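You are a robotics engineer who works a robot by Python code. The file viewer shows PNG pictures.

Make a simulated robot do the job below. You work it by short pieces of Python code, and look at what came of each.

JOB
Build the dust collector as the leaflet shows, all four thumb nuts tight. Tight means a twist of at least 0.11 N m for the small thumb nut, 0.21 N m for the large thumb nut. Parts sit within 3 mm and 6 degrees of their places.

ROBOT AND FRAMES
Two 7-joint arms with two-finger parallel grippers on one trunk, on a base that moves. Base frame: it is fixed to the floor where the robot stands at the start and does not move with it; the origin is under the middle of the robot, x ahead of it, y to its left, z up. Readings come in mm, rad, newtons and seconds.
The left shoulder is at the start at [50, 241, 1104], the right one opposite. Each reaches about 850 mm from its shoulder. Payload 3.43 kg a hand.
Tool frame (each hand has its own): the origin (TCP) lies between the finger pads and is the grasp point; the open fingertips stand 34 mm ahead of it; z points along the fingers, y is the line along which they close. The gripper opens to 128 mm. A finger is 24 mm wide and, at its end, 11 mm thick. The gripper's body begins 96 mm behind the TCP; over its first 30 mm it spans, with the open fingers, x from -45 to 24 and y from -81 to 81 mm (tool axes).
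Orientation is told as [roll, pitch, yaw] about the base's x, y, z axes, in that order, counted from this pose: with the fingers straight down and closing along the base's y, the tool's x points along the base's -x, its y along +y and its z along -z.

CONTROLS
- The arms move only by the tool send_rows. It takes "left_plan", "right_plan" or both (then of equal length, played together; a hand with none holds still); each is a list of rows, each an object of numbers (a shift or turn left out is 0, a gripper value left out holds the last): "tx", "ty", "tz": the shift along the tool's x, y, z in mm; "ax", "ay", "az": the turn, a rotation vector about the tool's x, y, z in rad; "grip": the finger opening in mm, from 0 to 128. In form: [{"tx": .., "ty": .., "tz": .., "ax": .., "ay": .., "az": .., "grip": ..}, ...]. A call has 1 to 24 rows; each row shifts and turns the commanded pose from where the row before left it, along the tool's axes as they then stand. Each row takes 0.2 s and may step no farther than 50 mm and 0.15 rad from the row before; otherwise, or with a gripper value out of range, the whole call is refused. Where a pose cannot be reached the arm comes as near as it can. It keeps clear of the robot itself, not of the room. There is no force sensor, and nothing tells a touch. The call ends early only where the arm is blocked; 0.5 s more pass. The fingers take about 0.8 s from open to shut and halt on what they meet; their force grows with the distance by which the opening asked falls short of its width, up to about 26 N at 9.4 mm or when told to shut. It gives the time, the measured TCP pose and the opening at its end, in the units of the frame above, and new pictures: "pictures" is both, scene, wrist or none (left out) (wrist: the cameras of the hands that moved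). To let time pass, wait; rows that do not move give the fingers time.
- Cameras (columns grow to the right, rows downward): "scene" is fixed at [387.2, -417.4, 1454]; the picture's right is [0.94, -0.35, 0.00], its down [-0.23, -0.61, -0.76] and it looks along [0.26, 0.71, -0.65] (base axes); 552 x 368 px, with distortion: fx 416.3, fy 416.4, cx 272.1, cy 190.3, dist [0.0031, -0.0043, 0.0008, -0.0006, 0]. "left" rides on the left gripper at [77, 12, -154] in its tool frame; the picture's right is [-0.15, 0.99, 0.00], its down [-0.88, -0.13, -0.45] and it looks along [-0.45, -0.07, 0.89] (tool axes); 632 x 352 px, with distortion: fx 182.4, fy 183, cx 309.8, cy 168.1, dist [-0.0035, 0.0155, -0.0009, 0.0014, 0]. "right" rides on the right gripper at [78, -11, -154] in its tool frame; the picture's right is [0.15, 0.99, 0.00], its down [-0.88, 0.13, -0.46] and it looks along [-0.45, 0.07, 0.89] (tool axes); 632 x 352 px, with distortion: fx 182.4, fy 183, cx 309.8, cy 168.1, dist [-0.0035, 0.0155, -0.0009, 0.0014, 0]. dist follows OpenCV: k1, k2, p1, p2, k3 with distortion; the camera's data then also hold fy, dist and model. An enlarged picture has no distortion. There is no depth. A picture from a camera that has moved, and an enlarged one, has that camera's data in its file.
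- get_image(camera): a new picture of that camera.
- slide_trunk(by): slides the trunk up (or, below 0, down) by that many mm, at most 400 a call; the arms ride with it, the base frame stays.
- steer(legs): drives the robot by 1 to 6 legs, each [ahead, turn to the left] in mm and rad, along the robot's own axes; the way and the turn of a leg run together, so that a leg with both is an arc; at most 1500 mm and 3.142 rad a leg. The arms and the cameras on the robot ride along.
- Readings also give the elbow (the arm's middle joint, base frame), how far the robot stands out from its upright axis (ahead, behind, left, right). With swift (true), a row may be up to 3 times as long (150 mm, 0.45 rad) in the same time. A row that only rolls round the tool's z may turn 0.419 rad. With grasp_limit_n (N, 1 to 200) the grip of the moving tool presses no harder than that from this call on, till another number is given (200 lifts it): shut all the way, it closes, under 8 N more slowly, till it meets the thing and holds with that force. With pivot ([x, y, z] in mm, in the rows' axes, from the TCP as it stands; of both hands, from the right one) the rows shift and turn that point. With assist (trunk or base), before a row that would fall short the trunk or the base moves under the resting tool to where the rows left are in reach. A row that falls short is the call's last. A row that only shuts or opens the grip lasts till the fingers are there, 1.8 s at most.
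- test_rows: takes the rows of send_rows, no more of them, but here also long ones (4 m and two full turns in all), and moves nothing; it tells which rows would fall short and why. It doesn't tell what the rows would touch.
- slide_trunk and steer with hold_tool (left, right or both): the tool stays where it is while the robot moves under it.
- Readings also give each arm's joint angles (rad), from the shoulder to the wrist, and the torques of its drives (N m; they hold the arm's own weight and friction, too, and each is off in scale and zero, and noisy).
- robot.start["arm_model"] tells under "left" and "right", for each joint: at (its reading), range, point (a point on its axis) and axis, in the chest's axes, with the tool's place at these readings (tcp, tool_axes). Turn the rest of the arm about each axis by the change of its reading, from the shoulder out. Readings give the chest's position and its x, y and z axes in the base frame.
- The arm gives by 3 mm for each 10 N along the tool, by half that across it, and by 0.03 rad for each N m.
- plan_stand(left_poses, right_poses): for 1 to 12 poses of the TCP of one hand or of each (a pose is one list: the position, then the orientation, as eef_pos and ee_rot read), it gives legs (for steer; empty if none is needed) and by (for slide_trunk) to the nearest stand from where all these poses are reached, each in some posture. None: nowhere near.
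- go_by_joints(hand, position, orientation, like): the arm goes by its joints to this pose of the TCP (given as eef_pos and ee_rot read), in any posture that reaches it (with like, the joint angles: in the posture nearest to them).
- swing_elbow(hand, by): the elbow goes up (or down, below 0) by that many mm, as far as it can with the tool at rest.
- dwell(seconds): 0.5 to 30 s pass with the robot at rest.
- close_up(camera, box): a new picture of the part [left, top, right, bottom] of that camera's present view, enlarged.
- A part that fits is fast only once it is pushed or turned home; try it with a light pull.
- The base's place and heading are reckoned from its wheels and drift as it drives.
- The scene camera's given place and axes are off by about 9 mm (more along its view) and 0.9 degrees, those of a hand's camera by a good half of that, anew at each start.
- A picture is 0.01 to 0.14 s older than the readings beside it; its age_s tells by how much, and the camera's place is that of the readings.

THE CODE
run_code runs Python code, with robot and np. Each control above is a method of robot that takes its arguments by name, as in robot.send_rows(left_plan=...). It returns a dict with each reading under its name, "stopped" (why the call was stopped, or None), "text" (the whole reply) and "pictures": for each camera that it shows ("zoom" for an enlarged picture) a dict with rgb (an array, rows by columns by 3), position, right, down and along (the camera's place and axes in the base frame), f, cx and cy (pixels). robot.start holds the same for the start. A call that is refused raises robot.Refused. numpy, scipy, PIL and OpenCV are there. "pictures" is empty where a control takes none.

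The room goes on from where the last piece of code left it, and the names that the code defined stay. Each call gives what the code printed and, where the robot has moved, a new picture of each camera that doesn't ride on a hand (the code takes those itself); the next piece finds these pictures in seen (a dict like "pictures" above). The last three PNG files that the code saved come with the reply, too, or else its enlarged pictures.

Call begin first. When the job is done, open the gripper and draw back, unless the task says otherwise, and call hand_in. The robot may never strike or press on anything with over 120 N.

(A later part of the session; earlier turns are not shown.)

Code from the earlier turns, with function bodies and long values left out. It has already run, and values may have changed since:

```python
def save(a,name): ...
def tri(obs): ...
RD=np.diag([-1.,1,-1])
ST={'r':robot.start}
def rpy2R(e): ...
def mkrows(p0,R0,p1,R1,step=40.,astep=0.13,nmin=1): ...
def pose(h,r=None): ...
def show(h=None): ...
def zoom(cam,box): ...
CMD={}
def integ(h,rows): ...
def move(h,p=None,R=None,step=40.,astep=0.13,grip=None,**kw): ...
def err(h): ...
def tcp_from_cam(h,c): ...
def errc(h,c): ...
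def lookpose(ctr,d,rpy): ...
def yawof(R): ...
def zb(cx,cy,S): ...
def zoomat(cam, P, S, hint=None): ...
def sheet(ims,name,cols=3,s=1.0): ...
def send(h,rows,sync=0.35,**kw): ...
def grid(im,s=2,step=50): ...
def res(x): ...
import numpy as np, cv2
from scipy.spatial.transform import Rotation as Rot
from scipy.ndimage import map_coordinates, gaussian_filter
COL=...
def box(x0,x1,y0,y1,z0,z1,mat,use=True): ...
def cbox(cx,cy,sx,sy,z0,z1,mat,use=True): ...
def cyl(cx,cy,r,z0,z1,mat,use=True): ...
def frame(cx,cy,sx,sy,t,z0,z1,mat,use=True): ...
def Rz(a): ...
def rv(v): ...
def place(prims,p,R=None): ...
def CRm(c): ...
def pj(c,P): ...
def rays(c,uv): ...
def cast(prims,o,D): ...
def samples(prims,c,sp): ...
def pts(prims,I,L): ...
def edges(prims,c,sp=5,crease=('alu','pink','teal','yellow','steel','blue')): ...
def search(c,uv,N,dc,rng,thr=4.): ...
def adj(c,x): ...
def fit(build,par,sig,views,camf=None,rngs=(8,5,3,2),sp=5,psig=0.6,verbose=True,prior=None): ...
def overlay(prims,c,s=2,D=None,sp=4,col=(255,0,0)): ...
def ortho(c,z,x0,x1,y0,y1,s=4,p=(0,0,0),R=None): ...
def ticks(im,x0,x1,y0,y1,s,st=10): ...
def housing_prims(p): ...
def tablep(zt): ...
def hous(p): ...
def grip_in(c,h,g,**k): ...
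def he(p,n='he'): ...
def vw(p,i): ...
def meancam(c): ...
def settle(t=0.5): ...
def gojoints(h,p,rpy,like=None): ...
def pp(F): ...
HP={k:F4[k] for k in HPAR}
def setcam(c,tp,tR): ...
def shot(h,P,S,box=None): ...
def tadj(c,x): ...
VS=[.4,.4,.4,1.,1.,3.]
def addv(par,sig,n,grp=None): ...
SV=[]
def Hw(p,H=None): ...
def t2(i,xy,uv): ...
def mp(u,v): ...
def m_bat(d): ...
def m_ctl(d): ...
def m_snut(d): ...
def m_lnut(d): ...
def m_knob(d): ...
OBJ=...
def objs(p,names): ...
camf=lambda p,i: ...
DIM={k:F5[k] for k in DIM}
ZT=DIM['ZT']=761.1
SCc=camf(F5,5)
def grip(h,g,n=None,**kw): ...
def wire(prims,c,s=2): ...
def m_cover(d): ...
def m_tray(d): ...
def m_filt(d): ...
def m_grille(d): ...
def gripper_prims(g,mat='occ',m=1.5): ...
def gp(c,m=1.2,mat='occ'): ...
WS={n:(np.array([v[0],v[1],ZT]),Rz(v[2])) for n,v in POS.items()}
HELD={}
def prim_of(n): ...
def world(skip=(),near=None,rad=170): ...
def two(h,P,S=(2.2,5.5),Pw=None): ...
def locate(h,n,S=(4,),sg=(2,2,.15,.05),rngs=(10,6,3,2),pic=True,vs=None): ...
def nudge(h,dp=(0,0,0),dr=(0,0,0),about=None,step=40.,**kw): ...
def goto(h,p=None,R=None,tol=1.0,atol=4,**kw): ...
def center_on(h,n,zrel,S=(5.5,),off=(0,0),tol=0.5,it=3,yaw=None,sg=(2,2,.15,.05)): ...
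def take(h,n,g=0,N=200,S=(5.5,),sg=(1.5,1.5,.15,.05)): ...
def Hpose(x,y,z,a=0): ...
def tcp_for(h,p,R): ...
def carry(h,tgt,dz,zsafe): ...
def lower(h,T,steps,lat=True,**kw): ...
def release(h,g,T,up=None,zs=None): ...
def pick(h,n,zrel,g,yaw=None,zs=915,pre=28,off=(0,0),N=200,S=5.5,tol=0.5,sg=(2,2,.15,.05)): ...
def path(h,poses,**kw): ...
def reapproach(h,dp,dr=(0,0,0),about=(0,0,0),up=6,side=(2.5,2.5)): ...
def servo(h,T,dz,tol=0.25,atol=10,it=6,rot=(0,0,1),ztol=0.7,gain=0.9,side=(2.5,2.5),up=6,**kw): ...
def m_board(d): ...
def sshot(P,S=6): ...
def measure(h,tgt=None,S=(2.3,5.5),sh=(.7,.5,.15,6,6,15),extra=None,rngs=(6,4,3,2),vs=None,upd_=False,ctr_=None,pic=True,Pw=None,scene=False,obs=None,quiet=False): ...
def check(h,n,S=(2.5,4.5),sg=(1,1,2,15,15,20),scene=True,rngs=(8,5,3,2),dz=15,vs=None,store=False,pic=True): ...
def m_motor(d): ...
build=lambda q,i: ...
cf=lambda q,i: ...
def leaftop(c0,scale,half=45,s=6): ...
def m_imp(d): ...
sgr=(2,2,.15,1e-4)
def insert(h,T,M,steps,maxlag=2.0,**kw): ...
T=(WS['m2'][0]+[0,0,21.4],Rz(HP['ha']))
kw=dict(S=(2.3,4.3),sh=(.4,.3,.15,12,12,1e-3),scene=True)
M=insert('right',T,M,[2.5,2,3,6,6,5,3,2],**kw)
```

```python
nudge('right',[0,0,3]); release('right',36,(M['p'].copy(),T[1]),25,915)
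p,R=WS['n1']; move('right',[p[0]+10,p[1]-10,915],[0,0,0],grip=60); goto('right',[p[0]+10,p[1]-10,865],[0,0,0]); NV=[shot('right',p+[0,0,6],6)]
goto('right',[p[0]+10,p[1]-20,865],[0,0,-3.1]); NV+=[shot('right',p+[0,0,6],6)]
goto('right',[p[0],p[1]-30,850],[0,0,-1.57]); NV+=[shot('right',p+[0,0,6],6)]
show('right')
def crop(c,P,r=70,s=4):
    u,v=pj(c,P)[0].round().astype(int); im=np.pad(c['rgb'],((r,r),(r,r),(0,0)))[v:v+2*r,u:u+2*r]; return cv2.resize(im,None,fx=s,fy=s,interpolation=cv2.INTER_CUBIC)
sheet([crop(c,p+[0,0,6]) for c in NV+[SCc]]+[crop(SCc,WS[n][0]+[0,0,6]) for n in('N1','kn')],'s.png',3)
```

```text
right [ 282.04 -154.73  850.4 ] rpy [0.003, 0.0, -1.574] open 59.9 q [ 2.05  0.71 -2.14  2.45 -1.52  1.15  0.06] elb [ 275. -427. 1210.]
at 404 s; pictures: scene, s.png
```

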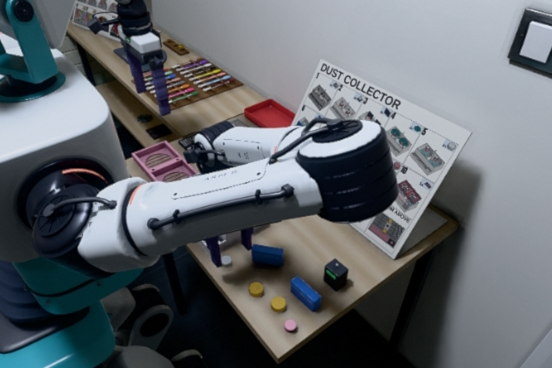

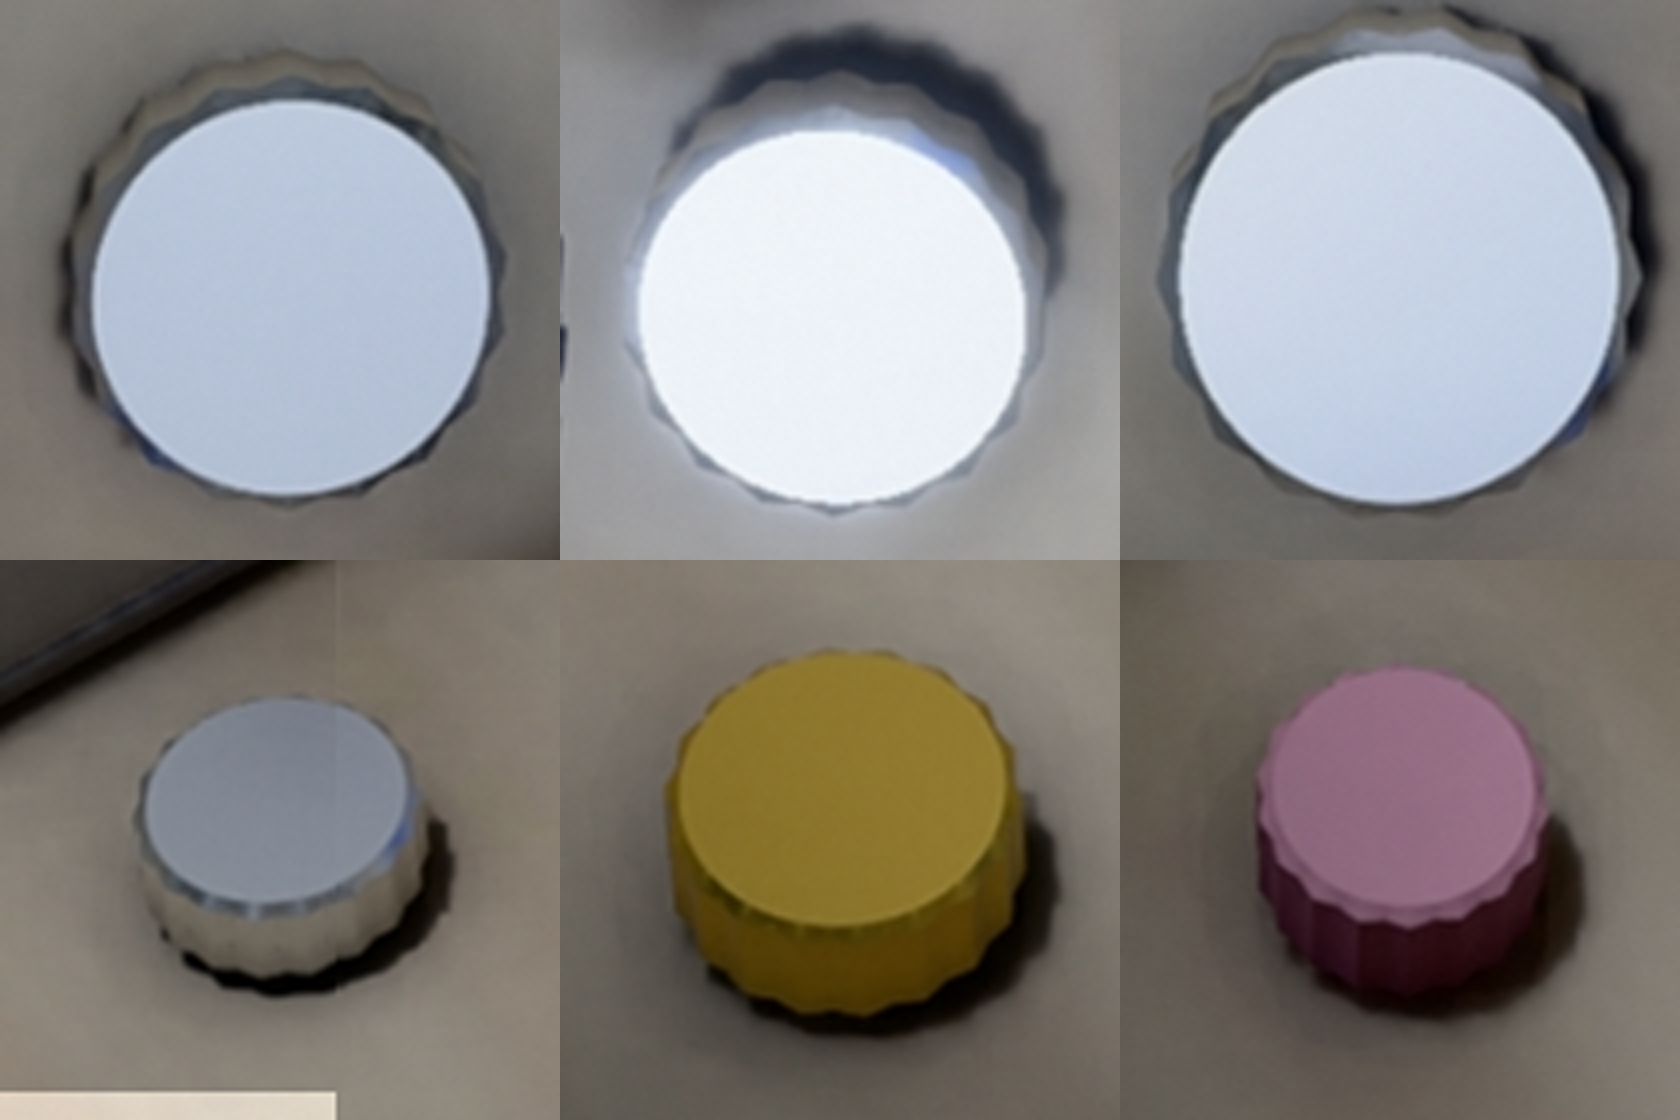

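```python
COL['ytop']=(215,180,70); COL['yside']=(110,85,20); COL['ptop']=(200,130,165); COL['pside']=(130,70,100)
def m_snut(d): return [cyl(0,0,d['nr'],0.5,d['nh']-1,'side',False),cyl(0,0,d['nt']+.4,0.5,d['nh']-.06,'side',False),cyl(0,0,d['nt'],d['nh']-.05,d['nh'],'white')]
DIM.update(nr=11.7,nt=11,nh=10.7)
for n in('n1','n2'): OBJ[n]=(m_snut,)
V=NV+[SCc,SV[0],SV[4]]; p=WS['n1'][0]; par=dict(DIM); par.update(x=p[0],y=p[1]); sig=dict(x=1,y=1,nt=.5,nh=1)
for i in(0,1,2,4,5):
    for j in range(6): par['v%d@%d'%(j,i)]=0; sig['v%d@%d'%(j,i)]=VS[j]
Wd=world(skip=('n1',),near=p,rad=100)
Fq=fit(lambda q,i: place(m_snut(q),(q['x'],q['y'],ZT))+Wd+(gp(V[i]) if i!=3 else []),par,sig,V,lambda q,i:tadj(V[i],vw(q,i)) if i!=3 else V[i],rngs=(5,3,2),sp=3); pp(Fq)
DIM.update({k:Fq[k] for k in('nt','nh')}); WS['n1']=(np.array([Fq['x'],Fq['y'],ZT]),np.eye(3))
def test(h,poses):
    p0,R0=CMD[h]; rows=[]
    for p,R in poses:
        R=rpy2R(R) if np.ndim(R)==1 else R
        rows+=mkrows(p0,R0,np.array(p,float),R,step=1000,astep=3); p0,R0=np.array(p,float),R
    return robot.test_rows(**{h+'_plan':rows})['text']
q=WS['m2'][0]*[1,1,0]
print(test('right',[(q+[0,0,900],[0,0,-1]),(q+[0,0,850],[0,0,1.0]),(q+[0,0,845],[0,0,-1.5]),(q+[0,0,845],[0,0,-3]),(q+[0,0,840],[0,0,-4.7])]))
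```

```text
fit n 5215 med 0.25 in 0.91
x 281.64(0.05), y -125.77(0.04), nt 11.58(0.04), nh 12.02(0.13)
every row is in reach
at 404 s; pictures: scene
```

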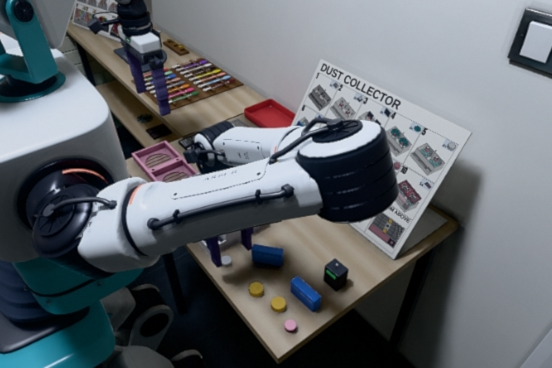

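```python
DIM['nr']=12.3
print(ST['r']['right_joint angles'])
pick('right','n1',36.2,38,yaw=-1.57,zs=850,pre=15,tol=0.35,sg=sgr,S=6)
take('right','n1',S=(6,),sg=sgr); show('right')
```

```text
[2.046, 0.71, -2.138, 2.447, -1.52, 1.148, 0.056]
n1 at [ 282.39 -125.28  761.1 ] yaw 0.000 rel [  0.88   0.5  -50.01] med 0.79 n 65
n1 at [ 282.4 -123.9  761.1] yaw -0.000 rel [  0.03   1.11 -37.8 ] med 1.08 n 71
n1 at [ 282.18 -124.44  761.1 ] yaw -0.000 rel [ -0.29  -0.08 -35.71] med 0.99 n 72
opening 23.5
n1 at [ 282.78 -124.62  761.1 ] yaw 0.000 rel [  0.31  -0.26 -35.71] med 0.99 n 64
in hand [-0.33  0.42 35.71]
right [ 283.26 -124.87  796.8 ] rpy [-0.003, 0.001, -1.574] open 23.5 q [ 1.89  0.54 -2.19  2.36 -1.69  1.06  0.21] elb [ 317. -385. 1179.]
at 409 s; pictures: scene, loc.png
```

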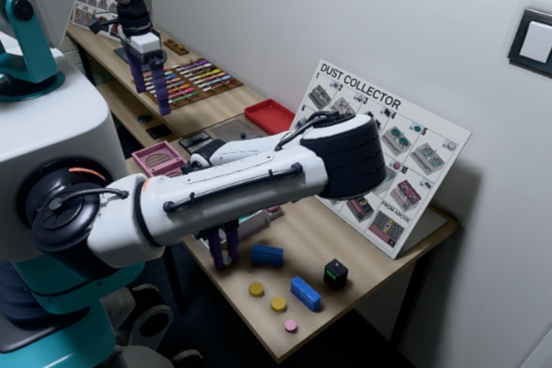

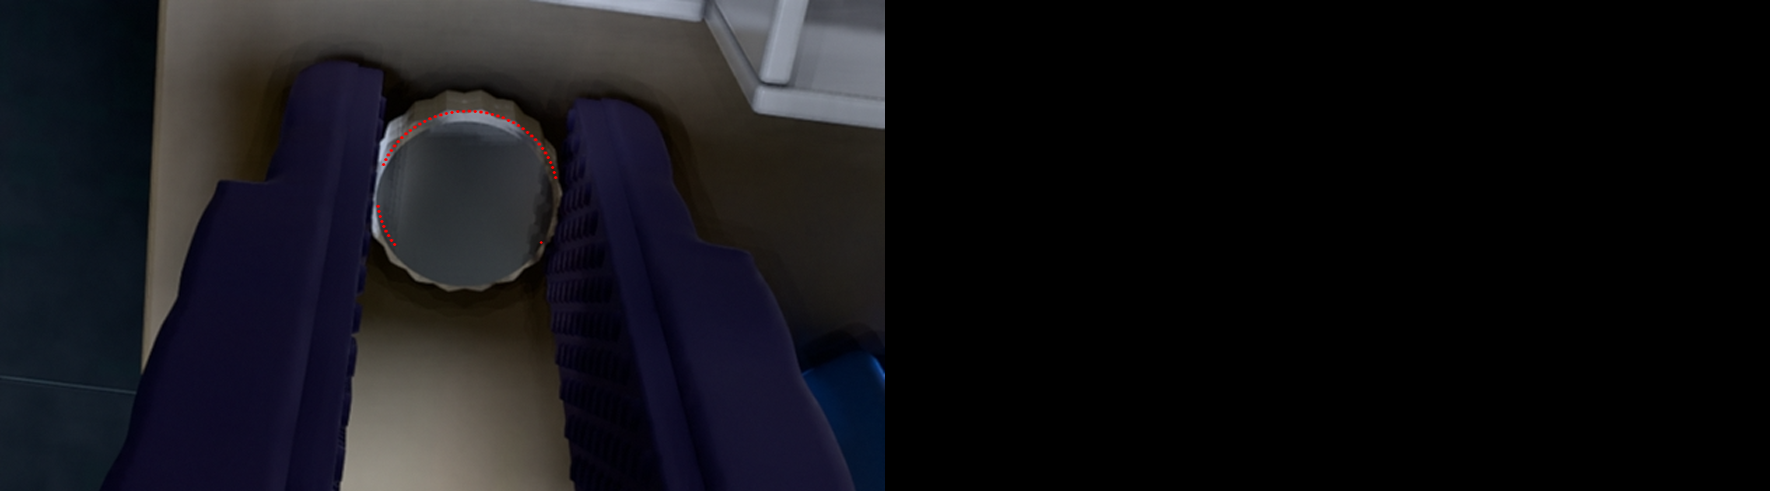

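```python
from scipy.optimize import minimize
def circ(c,P,r,n=(0,0,1),span=2.0,rs=0.0,mask=None,cap=14):
    """circle of radius r about P in the plane with normal n, by edge strength of either sign"""
    n=np.array(n,float); e1=np.cross([0,1,0],n); e1/=np.linalg.norm(e1); e2=np.cross(n,e1)
    t=np.arange(120)/120*2*np.pi; U=np.outer(np.cos(t),e1)+np.outer(np.sin(t),e2)
    g=[gaussian_filter(c['rgb'][:,:,k].astype(np.float32),0.6) for k in range(3)]
    mmpx=np.linalg.norm(P-c['position'])/c['f']; ok=np.ones(len(t),bool)
    if mask: T_,_,_=cast(mask,c['position'],rays(c,pj(c,P+U*r))); ok=T_>np.linalg.norm(P+U*r-c['position'],axis=1)
    def sc(x):
        C=P+x[0]*e1+x[1]*e2; rr=r+(x[2] if len(x)>2 else 0)
        a_=pj(c,C+U[ok]*(rr-.7*mmpx)); b_=pj(c,C+U[ok]*(rr+.7*mmpx))
        d=np.sqrt(sum((map_coordinates(k,[a_[:,1],a_[:,0]],order=1,mode='nearest')-map_coordinates(k,[b_[:,1],b_[:,0]],order=1,mode='nearest'))**2 for k in g))
        return -np.mean(np.log1p(d/cap))
    gr=np.arange(-span,span+.01,0.2); R_=np.arange(-rs,rs+.01,0.2) if rs else [None]
    best=min(((sc([x,y]+([] if q is None else [q])),x,y,q) for x in gr for y in gr for q in R_),key=lambda v:v[0])
    x0=np.array([best[1],best[2]]+([] if best[3] is None else [best[3]]))
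    s=minimize(sc,x0,method='Nelder-Mead',options=dict(initial_simplex=np.vstack([x0,x0+0.1*np.eye(len(x0))]),xatol=.005,fatol=1e-5))
    C=P+s.x[0]*e1+s.x[1]*e2; return C,r+(s.x[2] if rs else 0),-s.fun,pj(c,C+U*(r+(s.x[2] if rs else 0)))
def drawpts(c,uv,ctr_,r=90,s=3):
    im=cv2.resize(c['rgb'],None,fx=s,fy=s,interpolation=cv2.INTER_CUBIC).copy()
    for u in uv: cv2.circle(im,tuple(np.round(((u+.5)*s-.5)*8).astype(int)),7,(255,0,0),-1,cv2.LINE_AA,3)
    u,v=(ctr_*s).round().astype(int); r*=s; return np.pad(im,((r,r),(r,r),(0,0)))[v:v+2*r,u:u+2*r]
obs=[];pics=[]
for c in [tadj(NV[i],vw(Fq,i)) for i in range(3)]+[SCc]:
    C,r_,sc,uv=circ(c,np.array([281.64,-125.77,ZT+11]),10.8,span=1.4,rs=0.8); print(C,r_,sc); obs.append((c,pj(c,C)[0])); pics.append(drawpts(c,uv[::2],pj(c,C)[0],70))
Q,e=tri(obs); print(Q,Q[2]-ZT,e)
c=shot('right',pose('right')[0]+[0,0,-25],6)
C,r_,sc,uv=circ(c,c['tp']+[0,0,Q[2]-c['tp'][2]],10.8,span=1.6,rs=0.6); print(C-c['tp'],r_,sc); pics.append(drawpts(c,uv[::2],pj(c,C)[0],70))
sheet(pics,'s.png',3)
```

```text
[ 281.82 -125.72  772.1 ] 11.565689099249967 2.3052611351013184
[ 281.36 -125.76  772.1 ] 11.604369857858343 1.875188946723938
[ 281.67 -125.91  772.1 ] 11.597812066557745 2.3340113162994385
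[ 281.93 -125.12  772.1 ] 11.47313134066417 1.2932988405227661
[ 281.62 -125.77  772.94] 11.835179619446194 [0.02, 0.01, 0.01, 0.02]
[  0.16  -1.6  -23.88] 11.449291222074827 1.21475350856781
at 409 s; pictures: s.png
```

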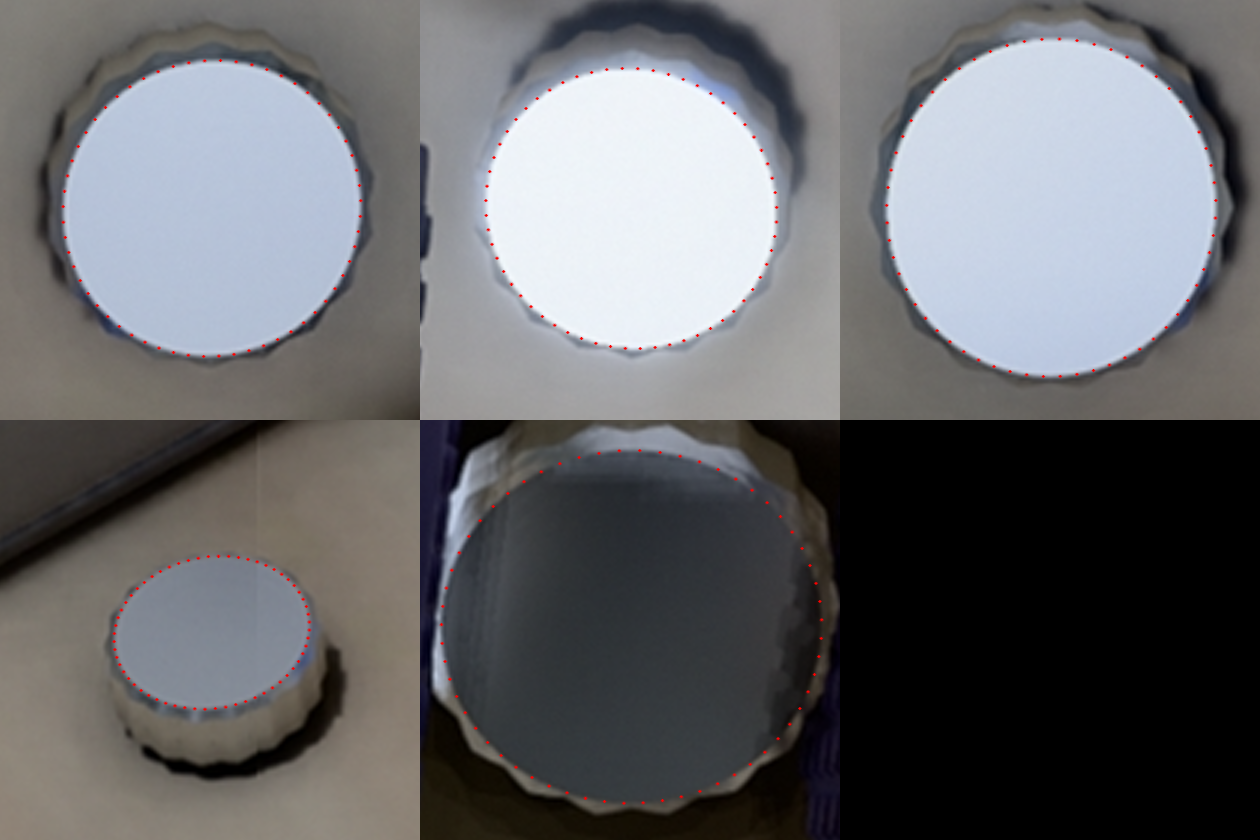

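```python
DIM.update(nh=11.85,nt=11.5,nr=12.2)
def top_rel(h,ztop,r,guess=None,span=2.0,pic=True,zrel=None):
    tp,tR=pose(h); P=tp+tR@[0,0,24]; c=shot(h,P,6); tp=c['tp']
    P=np.r_[(tp+c['tR']@[0,0,24])[:2] if guess is None else guess[:2],ztop] if zrel is None else tp+c['tR']@[0,0,zrel]
    C,r_,sc,uv=circ(c,P,r,span=span,mask=gp(c,0.3))
    if pic: save(drawpts(c,uv[::2],pj(c,C)[0],100,2),'loc.png')
    return C,c,sc
def center_round(h,ztop,r,zrel,tol=0.3,it=8):
    """TCP over a round top; zrel: the top's distance ahead of the TCP"""
    for k in range(it):
        C,c,sc=top_rel(h,ztop,r,span=2.6 if k==0 else 2); q=c['tR'].T@(C-c['tp']); print('top in tool',q,'score %.2f'%sc)
        if abs(q[0])<tol and abs(q[1])<0.8 and abs(q[2]-zrel)<0.9: return q
        d=c['tR']@((q-[0,0,zrel])*[.8,.6,.8 if abs(q[2]-zrel)>0.6 else 0]); p,R=CMD[h]
        path(h,[(p+d+[0,0,3],R,1),(p+d,R,2)]); settle()
    return q
grip('right',34); del HELD['right']; settle()
q=center_round('right',ZT+11.85,11.5,24.2)
grip('right',0); settle(); C,c,sc=top_rel('right',ZT+11.85,11.5); q=c['tR'].T@(C-c['tp']); print(q,ST['r']['right_opening'])
```

```text
top in tool [-1.58  0.25 23.86] score 1.08
top in tool [-0.07  0.1  23.59] score 1.06
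[-0.07  0.24 23.59] 23.8
at 413 s; pictures: scene, loc.png
```

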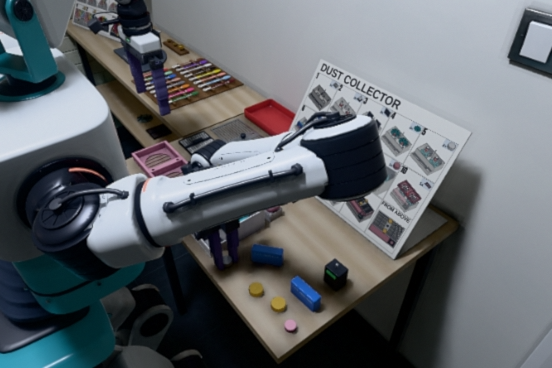

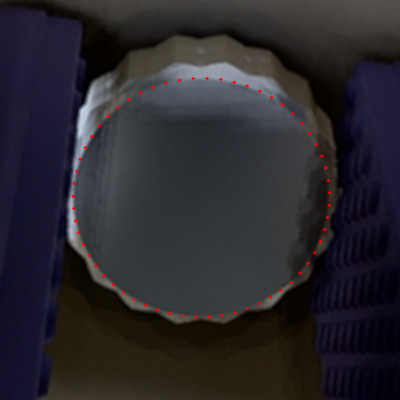

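```python
def m_snut(d): return [cyl(0,0,d['nr']+.3,0,d['nh'],'occ',False)]
for n in('n1','n2'): OBJ[n]=(m_snut,)
def hold_round(h,n,q,hgt): HELD[h]=[n,q+[0,0,hgt],RD.copy()]
hold_round('right','n1',q,11.85)
FIX=(1e-3,)*6
p,R=CMD['right']; move('right',p+[0,0,15],step=8); move('right',[p[0],p[1],915])
def tip(h,P,r,views_,zt):
    obs=[];pics=[]
    for yw in views_:
        goto(h,[P[0],P[1],zt],[0,0,yw],astep=0.14)
        M=measure(h,None,S=(2.3,6),sh=FIX,ctr_=P,pic=False); c=M['vs'][1]
        C,r_,sc,uv=circ(c,P,r,span=1.2); print(C,'score %.2f'%sc); obs.append((c,pj(c,C)[0])); pics.append(drawpts(c,uv[::4],pj(c,C)[0],50,4))
    Q,e=tri(obs); print('tip',Q,e); sheet(pics,'s.png',3); return Q
P=WS['m2'][0]+[0,0,DIM['sz']]; print(P)
Q=tip('right',P,1.5,[-2.1,1.0],905)
print(ST['r']['text'])
```

```text
[355.64 -39.69 812.87]
med 0.38 d [0.9, -0.5, 0.4, -1.5, -1.3, 0.5] inhand [-0.07  0.24 35.44] dh [0.0, 0.0, 0.0]
[354.56 -38.41 812.87] score 0.72
med 0.33 d [1.6, 0.2, -0.5, -1.3, 0.5, 0.8] inhand [-0.07  0.24 35.44] dh [0.0, 0.0, 0.0]
[355.61 -39.61 812.87] score 1.31
tip [355.09 -39.01 811.63] [0.71, 0.71]
time_s: 422.7
left_eef_pos: [425.1, 544.3, 979.5]
left_ee_rot: [-0.001, 0.0, 0.281]
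left_opening: 127.8
left_joint angles: [2.332, 1.162, -2.021, 2.204, 1.953, -1.614, 0.981]
left_joint torques: [8.08, -3.53, 5.39, -1.24, 0.06, -0.11, 0.07]
left_elbow: [183.7, 722.5, 1193.4]
right_eef_pos: [528.4, 241.2, 906.2]
right_ee_rot: [-0.003, 0.0, 1.284]
right_opening: 23.8
right_joint angles: [1.833, 0.379, -1.716, 1.988, -1.367, 1.436, -2.564]
right_joint torques: [11.0, 1.76, 4.75, -1.87, 0.06, 0.02, 0.06]
right_elbow: [596.5, -48.6, 1181.7]
trunk travel left (down, up): [-275.0, 126.0]
robot x, y, heading: [176.0, 180.4, 0.283]
stands out: [422.0, 280.0, 586.0, 394.0]
chest position: [178.8, 181.0, 1105.9]
chest axes: [[0.9598, 0.2808, 0.0], [-0.2808, 0.9598, 0.0], [0.0, 0.0, 1.0]]
at 423 s; pictures: scene, s.png
```

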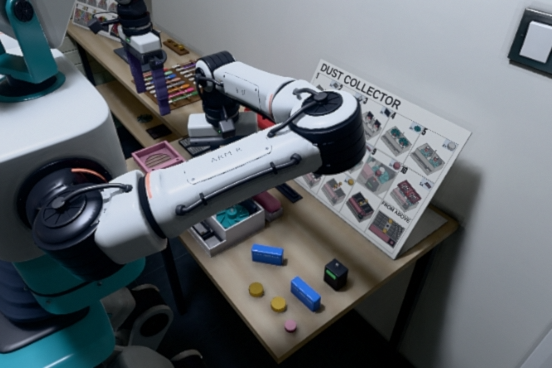

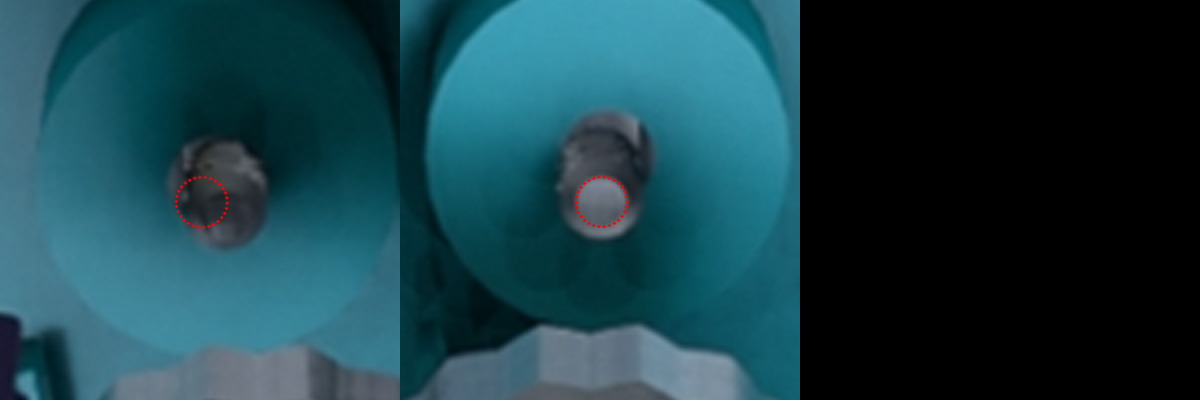

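```python
ZH=804.9
def nutT(m,yaw): return (np.r_[WS[m][0][:2],ZH],Rz(yaw))
T=nutT('m2',1.3)
tp,tR=tcp_for('right',*T); goto('right',tp+[0,0,16],tR)
kw=dict(S=(2.3,4.3),sh=FIX,ctr_=T[0])
M=servo('right',T,9.6,tol=0.25,gain=0.6,rot=(1,1,0),atol=7,side=(-1.5,1.5),up=4,it=8,**kw)
M=insert('right',T,M,[2,1.5,1.5],**kw); show('right')
```

```text
med 0.33 d [0.5, 0.1, -0.7, -1.1, 0.7, -1.2] inhand [-0.07  0.24 35.44] dh [0.0, 0.0, 0.0] OFF [ 0.67  0.89 14.92] mm [-5.  1. -2.] mrad
med 0.33 d [1.1, 0.5, -0.7, -0.8, 0.0, -0.7] inhand [-0.07  0.24 35.44] dh [0.0, 0.0, 0.0] OFF [ 0.4  -0.12  9.43] mm [6. 3. 7.] mrad
med 0.35 d [1.0, 0.7, -0.4, 0.3, 0.7, -0.8] inhand [-0.07  0.24 35.44] dh [0.0, 0.0, 0.0] OFF [0.35 0.64 9.14] mm [ 2. -4.  6.] mrad
med 0.36 d [1.2, 0.4, -0.9, 0.2, 0.7, -0.9] inhand [-0.07  0.24 35.44] dh [0.0, 0.0, 0.0] OFF [0.01 0.17 9.93] mm [ 2. -4.  7.] mrad
med 0.37 d [0.5, 0.7, -0.4, -0.2, 1.3, -0.3] inhand [-0.07  0.24 35.44] dh [0.0, 0.0, 0.0] OFF [0.02 0.18 7.85] mm [ 2. -3.  7.] mrad
   cmd 7.93 lag -0.08
med 0.35 d [0.9, 0.3, -0.3, -0.2, 1.4, -0.7] inhand [-0.07  0.24 35.44] dh [0.0, 0.0, 0.0] OFF [-0.02  0.22  6.8 ] mm [ 2. -3.  7.] mrad
   cmd 6.43 lag 0.37
med 0.35 d [0.4, -0.2, -0.3, 0.6, 0.2, -0.7] inhand [-0.07  0.24 35.44] dh [0.0, 0.0, 0.0] OFF [-0.04  0.24  5.2 ] mm [ 2. -3.  6.] mrad
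   cmd 4.93 lag 0.27
right [355.58 -39.83 846.3 ] rpy [-0.002, -0.002, 1.305] open 23.8 q [ 1.73  0.37 -1.8   2.   -1.51  1.35 -2.84] elb [ 345. -334. 1145.]
at 436 s; pictures: scene, loc.png
```

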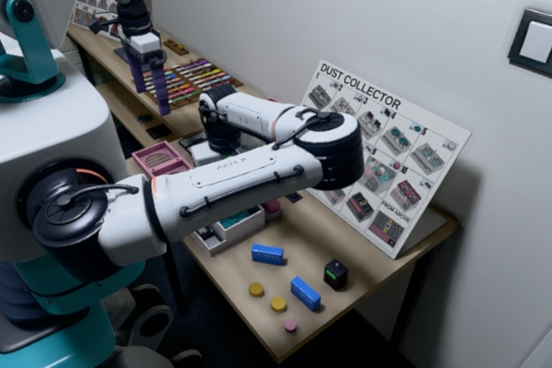

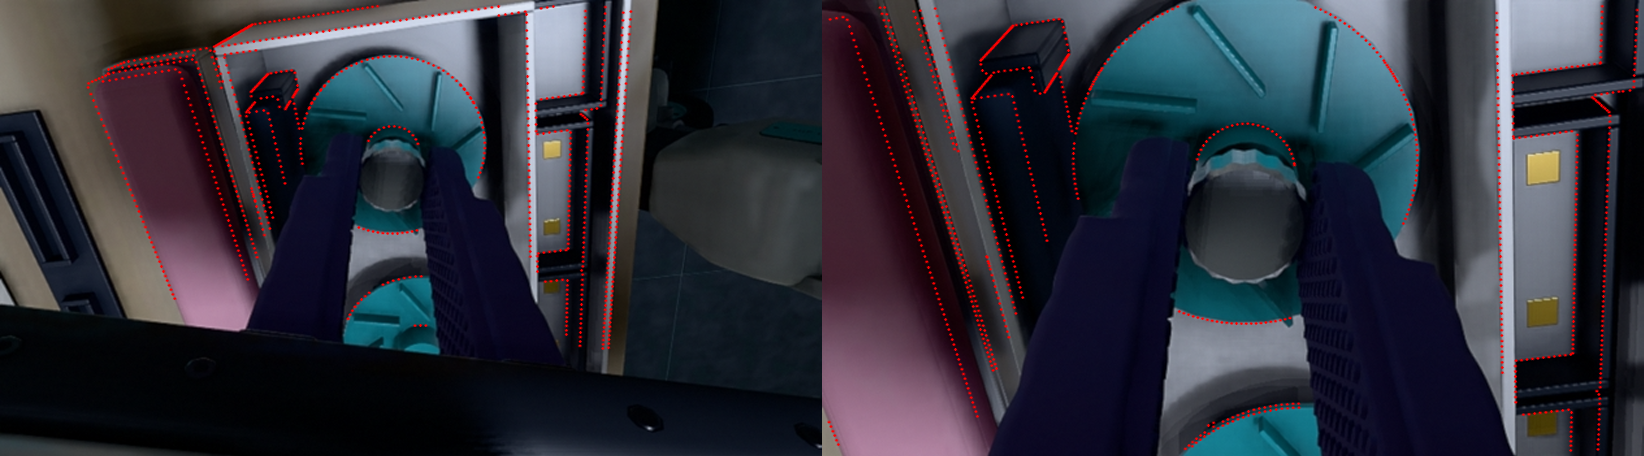

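```python
M=insert('right',T,M,[1.2,1.2,1.2,1.2],maxlag=1.3,**kw); print(ST['r']['right_joint torques'])
```

```text
med 0.36 d [1.2, 0.1, -0.4, -0.3, 0.0, -0.3] inhand [-0.07  0.24 35.44] dh [0.0, 0.0, 0.0] OFF [-0.07  0.29  4.13] mm [ 2. -3.  6.] mrad
   cmd 4.00 lag 0.13
med 0.35 d [0.9, 0.3, -0.2, -0.8, 0.2, -1.0] inhand [-0.07  0.24 35.44] dh [0.0, 0.0, 0.0] OFF [-0.14  0.33  3.03] mm [ 1. -3.  7.] mrad
   cmd 2.80 lag 0.23
med 0.32 d [0.8, 0.7, -0.1, -0.4, 0.4, -0.9] inhand [-0.07  0.24 35.44] dh [0.0, 0.0, 0.0] OFF [-0.23  0.1   2.13] mm [ 1. -3.  6.] mrad
   cmd 1.60 lag 0.53
med 0.34 d [0.9, 0.7, -0.0, -0.5, 0.4, -1.0] inhand [-0.07  0.24 35.44] dh [0.0, 0.0, 0.0] OFF [-0.23  0.11  2.13] mm [ 1. -4.  6.] mrad
   cmd 0.40 lag 1.73
[10.53, 1.43, 4.41, -0.81, -0.05, -0.23, 0.0]
at 439 s; pictures: scene, loc.png
```

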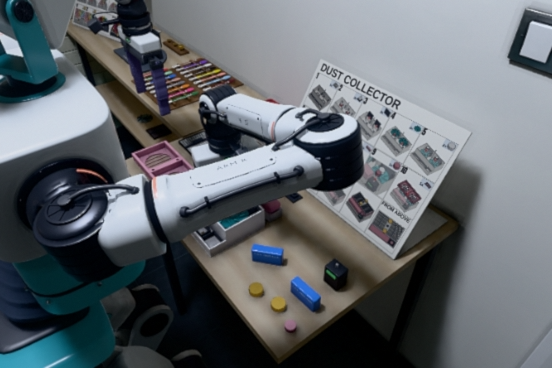

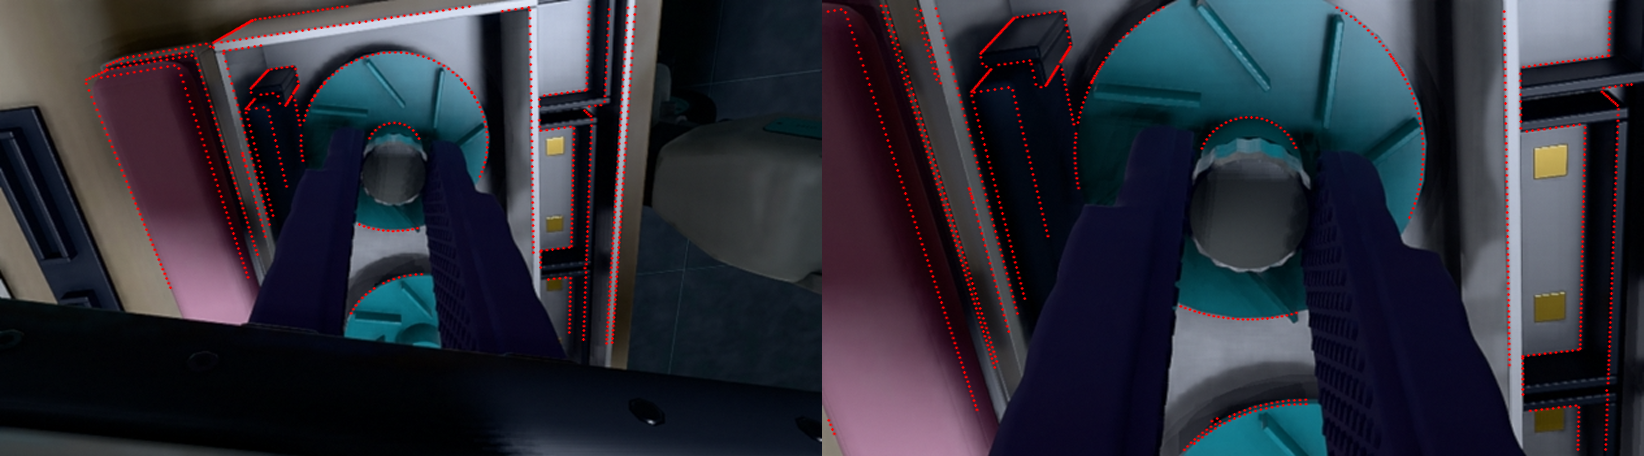

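```python
def roll(h,a,dz=0.,astep=0.3,**kw):
    n=int(np.ceil(abs(a)/astep-1e-9)); 
    rows=[dict(az=a/n)]*n if dz==0 else [dict(az=a/int(np.ceil(abs(a)/0.14)),tz=dz/int(np.ceil(abs(a)/0.14)))]*int(np.ceil(abs(a)/0.14))
    return send(h,rows,sync=0,**kw)
def tq(h,n=4):
    v=[]
    for i in range(n): settle(); v.append(ST['r'][h+'_joint torques'][6])
    return np.array(v)
def nutstate(h,T,n=2,**kw):
    t_=tq(h,n); M=measure(h,T,quiet=True,**kw); 
    print('q7 %.2f'%ST['r'][h+'_joint angles'][6],'tq',t_,'off',M['e'],'push %.1f'%(M['tp'][2]-CMD[h][0][2]),'yawlag %.0f'%(1000*Rot.from_matrix(M['tR']@CMD[h][1].T).as_rotvec()[2]),'open',ST['r'][h+'_opening'],'med %.2f'%M['F']['_med'],'d',np.round(he(M['F'],'d'),1))
    return M,t_.mean()
grip('right',0,12)
M,t_=nutstate('right',T,n=5,**kw)
for k in range(6):
    roll('right',0.93); M,t_=nutstate('right',T,**kw)
    if abs(t_)>0.14: break
```

```text
q7 -2.83 tq [-0.02  0.01  0.01 -0.01 -0.03] off [-0.21  0.12  2.12] push 0.8 yawlag 6 open 23.9 med 0.33 d [ 0.9  0.7 -0.  -0.3  0.5 -1. ]
q7 -1.90 tq [ 0.   -0.02] off [-0.2   0.21  2.19] push 0.8 yawlag 2 open 23.9 med 0.32 d [ 0.6  0.3  0.7  0.3 -1.3  1. ]
q7 -0.97 tq [-0.03 -0.01] off [-0.22 -0.18  2.34] push 1.0 yawlag 2 open 23.9 med 0.36 d [ 0.2  0.3  0.2 -1.8 -0.5  0.6]
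q7 -0.04 tq [-0.01  0.  ] off [-0.   -0.35  1.88] push 0.5 yawlag -2 open 23.9 med 0.40 d [ 0.1 -0.7 -0.2  1.5 -0.4  1.4]
q7 0.89 tq [0.01 0.  ] off [-0.04 -0.41  1.76] push 0.4 yawlag -3 open 23.9 med 0.31 d [ 0.1  0.1 -0.5  0.7  1.7  1.3]
q7 1.82 tq [0. 0.] off [ 0.11 -0.44  1.72] push 0.4 yawlag -3 open 23.9 med 0.34 d [-1.3 -0.2  0.2 -0.9 -0.1 -0.4]
q7 2.73 tq [-0.02  0.  ] off [ 0.01 -0.44  1.59] push 0.2 yawlag 2 open 23.9 med 0.58 d [-0.5  0.2  0.3  0.4 -1.2 -2. ]
at 456 s; pictures: scene, loc.png
```

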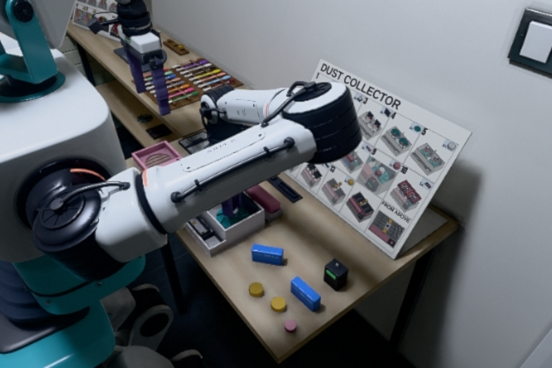

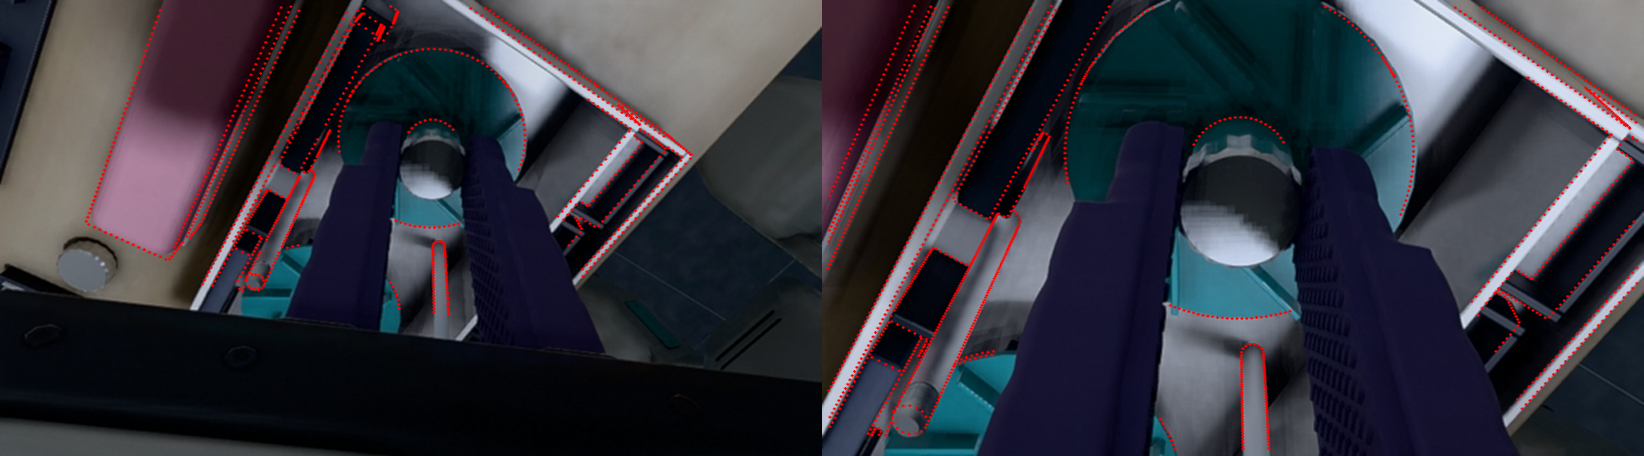

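```python
def rewind(h,g,N,a=None,q7=-2.8,dz=0.):
    grip(h,g); a=q7-ST['r'][h+'_joint angles'][6] if a is None else a
    roll(h,a,astep=0.4); 
    if dz: nudge(h,[0,0,dz])
    settle(); grip(h,0,N); settle()
rewind('right',33,12,dz=-0.5)
M,t_=nutstate('right',T,**kw)
for k in range(8):
    roll('right',0.7); M,t_=nutstate('right',T,**kw)
    if abs(t_)>0.06: break
```

```text
q7 -2.78 tq [-0.05 -0.03] off [0.83 0.5  0.11] push -0.7 yawlag 3 open 24.1 med 0.33 d [ 0.9  1.1 -0.3 -1.2  0.3  0.9]
q7 -2.09 tq [-0.07 -0.02] off [1.07 0.26 0.38] push -0.5 yawlag 3 open 24.1 med 0.30 d [ 0.2  0.   0.1  1.2 -2.   2.5]
q7 -1.38 tq [-0.06 -0.03] off [ 0.31 -0.25  0.27] push -0.6 yawlag 5 open 24.1 med 0.34 d [ 0.1  0.3 -0.2 -1.6  0.3 -2.1]
q7 -0.68 tq [-0.02 -0.03] off [ 0.37 -0.65  0.46] push -0.4 yawlag 2 open 24.1 med 0.36 d [ 0.3 -0.2  0.1 -0.9 -1.3  0.5]
q7 0.02 tq [-0.07  0.01] off [-0.15 -1.14 -0.08] push -0.9 yawlag 0 open 24.1 med 0.38 d [ 0.6  0.  -0.8  1.5 -1.7  1. ]
q7 0.72 tq [-0.04 -0.01] off [-0.88 -1.07  0.  ] push -0.8 yawlag 2 open 24.1 med 0.38 d [ 0.3 -0.4 -0.5  0.5  0.1 -0.3]
q7 1.41 tq [-0.07 -0.04] off [-0.7  -0.52  0.08] push -0.8 yawlag 3 open 24.2 med 0.29 d [ 0.5 -0.3  0.2  0.5  1.4 -0.2]
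q7 2.12 tq [-0.04 -0.01] off [-0.34 -0.23  0.18] push -0.7 yawlag 4 open 24.2 med 0.28 d [-0.   0.8 -0.7  0.6  0.8 -1.7]
q7 2.81 tq [-0.08 -0.03] off [-0.53  0.18  0.08] push -0.8 yawlag 9 open 24.2 med 0.47 d [ 0.4  0.7 -0.3  2.4  0.1 -2.3]
at 479 s; pictures: scene, loc.png
```

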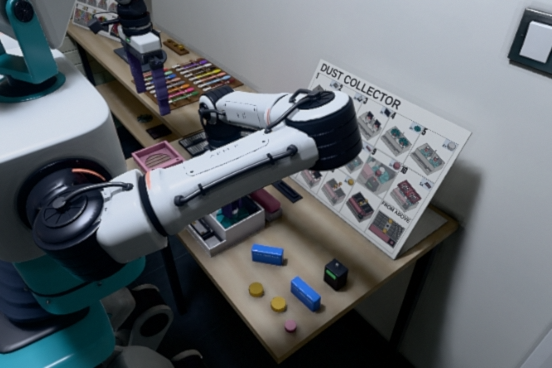

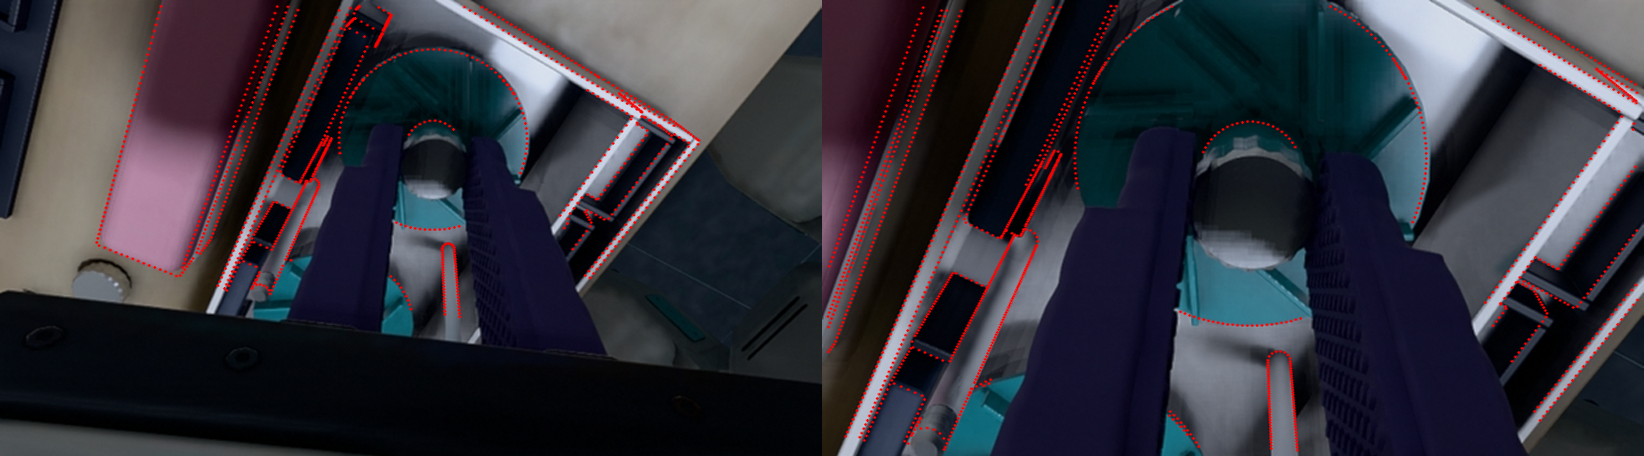

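```python
def nut_obs(h,P,r):
    M=measure(h,None,S=(2.3,6),sh=FIX,ctr_=P,pic=False,quiet=True); c=M['vs'][1]
    C,r_,sc,uv=circ(c,P,r,span=1.6,mask=gp(c,0.3)); return (c,pj(c,C)[0]),drawpts(c,uv[::3],pj(c,C)[0],100,2),sc,M
def nut_height(h,P,r,g=33,q7=-2.8):
    hd=HELD.pop(h,None); grip(h,g); settle(); obs=[];pics=[]
    a_=q7-ST['r'][h+'_joint angles'][6]
    for s_ in (0,-np.pi if a_<-np.pi else a_,a_+np.pi if a_<-np.pi-0.3 else None):
        if s_ is None: continue
        if s_: roll(h,s_,astep=0.4); settle()
        o,pc,sc,M=nut_obs(h,P,r); obs.append(o); pics.append(pc)
    Q,e=tri(obs); sheet(pics,'s.png',3)
    print('nut top',Q,'miss',e,'tcp',M['tp'],'top in tool',M['tR'].T@(Q-M['tp']),'cmd-true',CMD[h][0]-M['tp'])
    if hd: HELD[h]=[hd[0],np.array([0,0,(M['tp'][2]-Q[2])+(11.85 if hd[0][0]=='n' else DIM['Nh'])]),hd[2]]
    return Q,M
Q,M=nut_height('right',np.r_[T[0][:2],ZH+11.85+1],11.5); print('gap',Q[2]-11.85-ZH)
```

```text
nut top [355.33 -39.9  818.4 ] miss [0.17, 0.04, 0.17] tcp [355.46 -39.49 840.51] top in tool [ 0.51  0.1  22.1 ] cmd-true [-0.59 -1.14  0.67]
gap 1.652192175817504
at 485 s; pictures: scene, s.png
```

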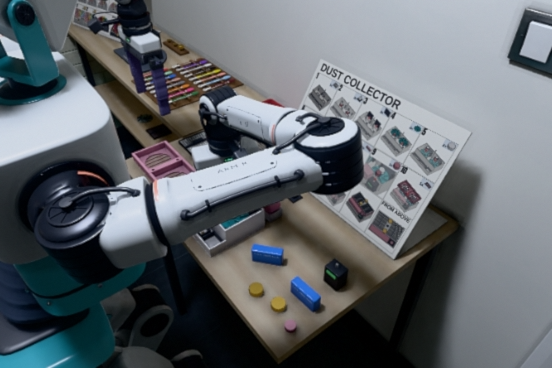

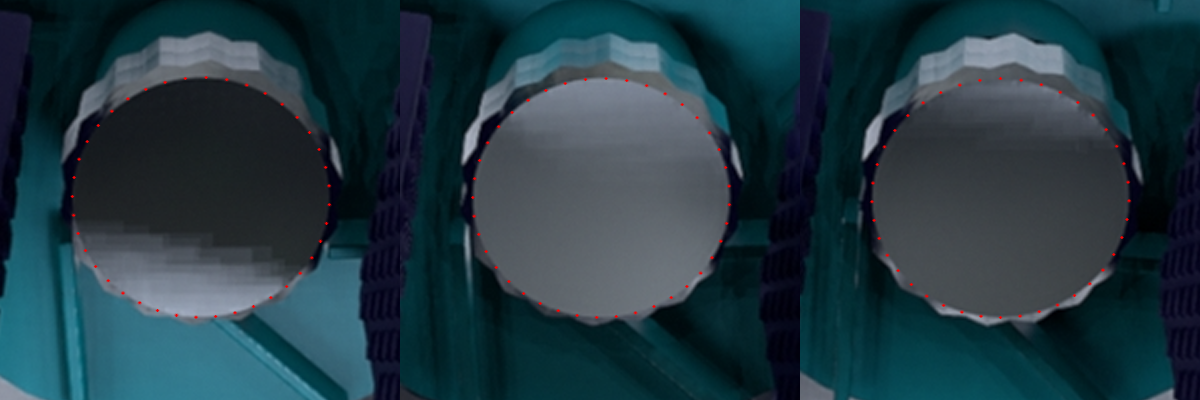

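```python
nudge('right',[0,0,1.5]); settle(); grip('right',0,14); settle()
M,t_=nutstate('right',T,**kw)
nudge('right',[0,0,-(2.2-(M['tp'][2]-CMD['right'][0][2]))]); M,t_=nutstate('right',T,**kw)
for k in range(8):
    roll('right',0.7); M,t_=nutstate('right',T,**kw)
    if abs(t_)>0.08: break
```

```text
q7 -2.79 tq [-0.01  0.  ] off [ 0.08 -0.38  3.03] push -0.8 yawlag -0 open 24.1 med 0.31 d [ 0.1  0.2 -1.3 -1.9  1.6 -0.1]
q7 -2.80 tq [0.02 0.03] off [ 0.18 -0.45  2.99] push 2.2 yawlag 1 open 24.1 med 0.31 d [ 0.4 -0.  -0.3 -1.3  0.6  0.4]
q7 -2.10 tq [0.   0.01] off [-0.07 -0.26  2.93] push 2.1 yawlag 4 open 24.2 med 0.31 d [ 0.4 -0.1 -0.5  2.4 -1.6  1.4]
q7 -1.40 tq [ 0.   -0.01] off [-0.15 -0.36  2.94] push 2.1 yawlag 7 open 24.3 med 0.36 d [ 0.9  0.1 -0.  -0.3 -0.2  0.3]
q7 -0.71 tq [-0.02  0.03] off [-0.23 -0.45  2.98] push 2.2 yawlag 5 open 24.2 med 0.36 d [ 0.1 -0.1  0.4 -1.5 -0.7  0.1]
q7 -0.01 tq [0.01 0.03] off [-0.26 -0.38  2.36] push 1.5 yawlag -1 open 24.0 med 0.37 d [-0.1 -0.1 -0.6  2.8 -0.   3. ]
q7 0.70 tq [0.   0.03] off [-0.26 -0.05  2.38] push 1.6 yawlag -1 open 24.0 med 0.39 d [-0.2  0.2 -0.1 -0.1 -0.1  0.1]
q7 1.40 tq [0. 0.] off [-0.05  0.11  2.33] push 1.5 yawlag 6 open 24.0 med 0.31 d [-0.1 -0.3 -0.5 -0.9  1.9 -0.2]
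q7 2.10 tq [-0.02 -0.01] off [0.16 0.02 2.19] push 1.4 yawlag 0 open 24.0 med 0.31 d [-0.3  0.3  0.2  0.6  0.5 -0. ]
q7 2.79 tq [0.01 0.03] off [0.2  0.08 2.17] push 1.3 yawlag 8 open 24.0 med 0.53 d [ 0.1  0.6 -0.3  0.9 -1.  -2.3]
at 505 s; pictures: scene, loc.png
```

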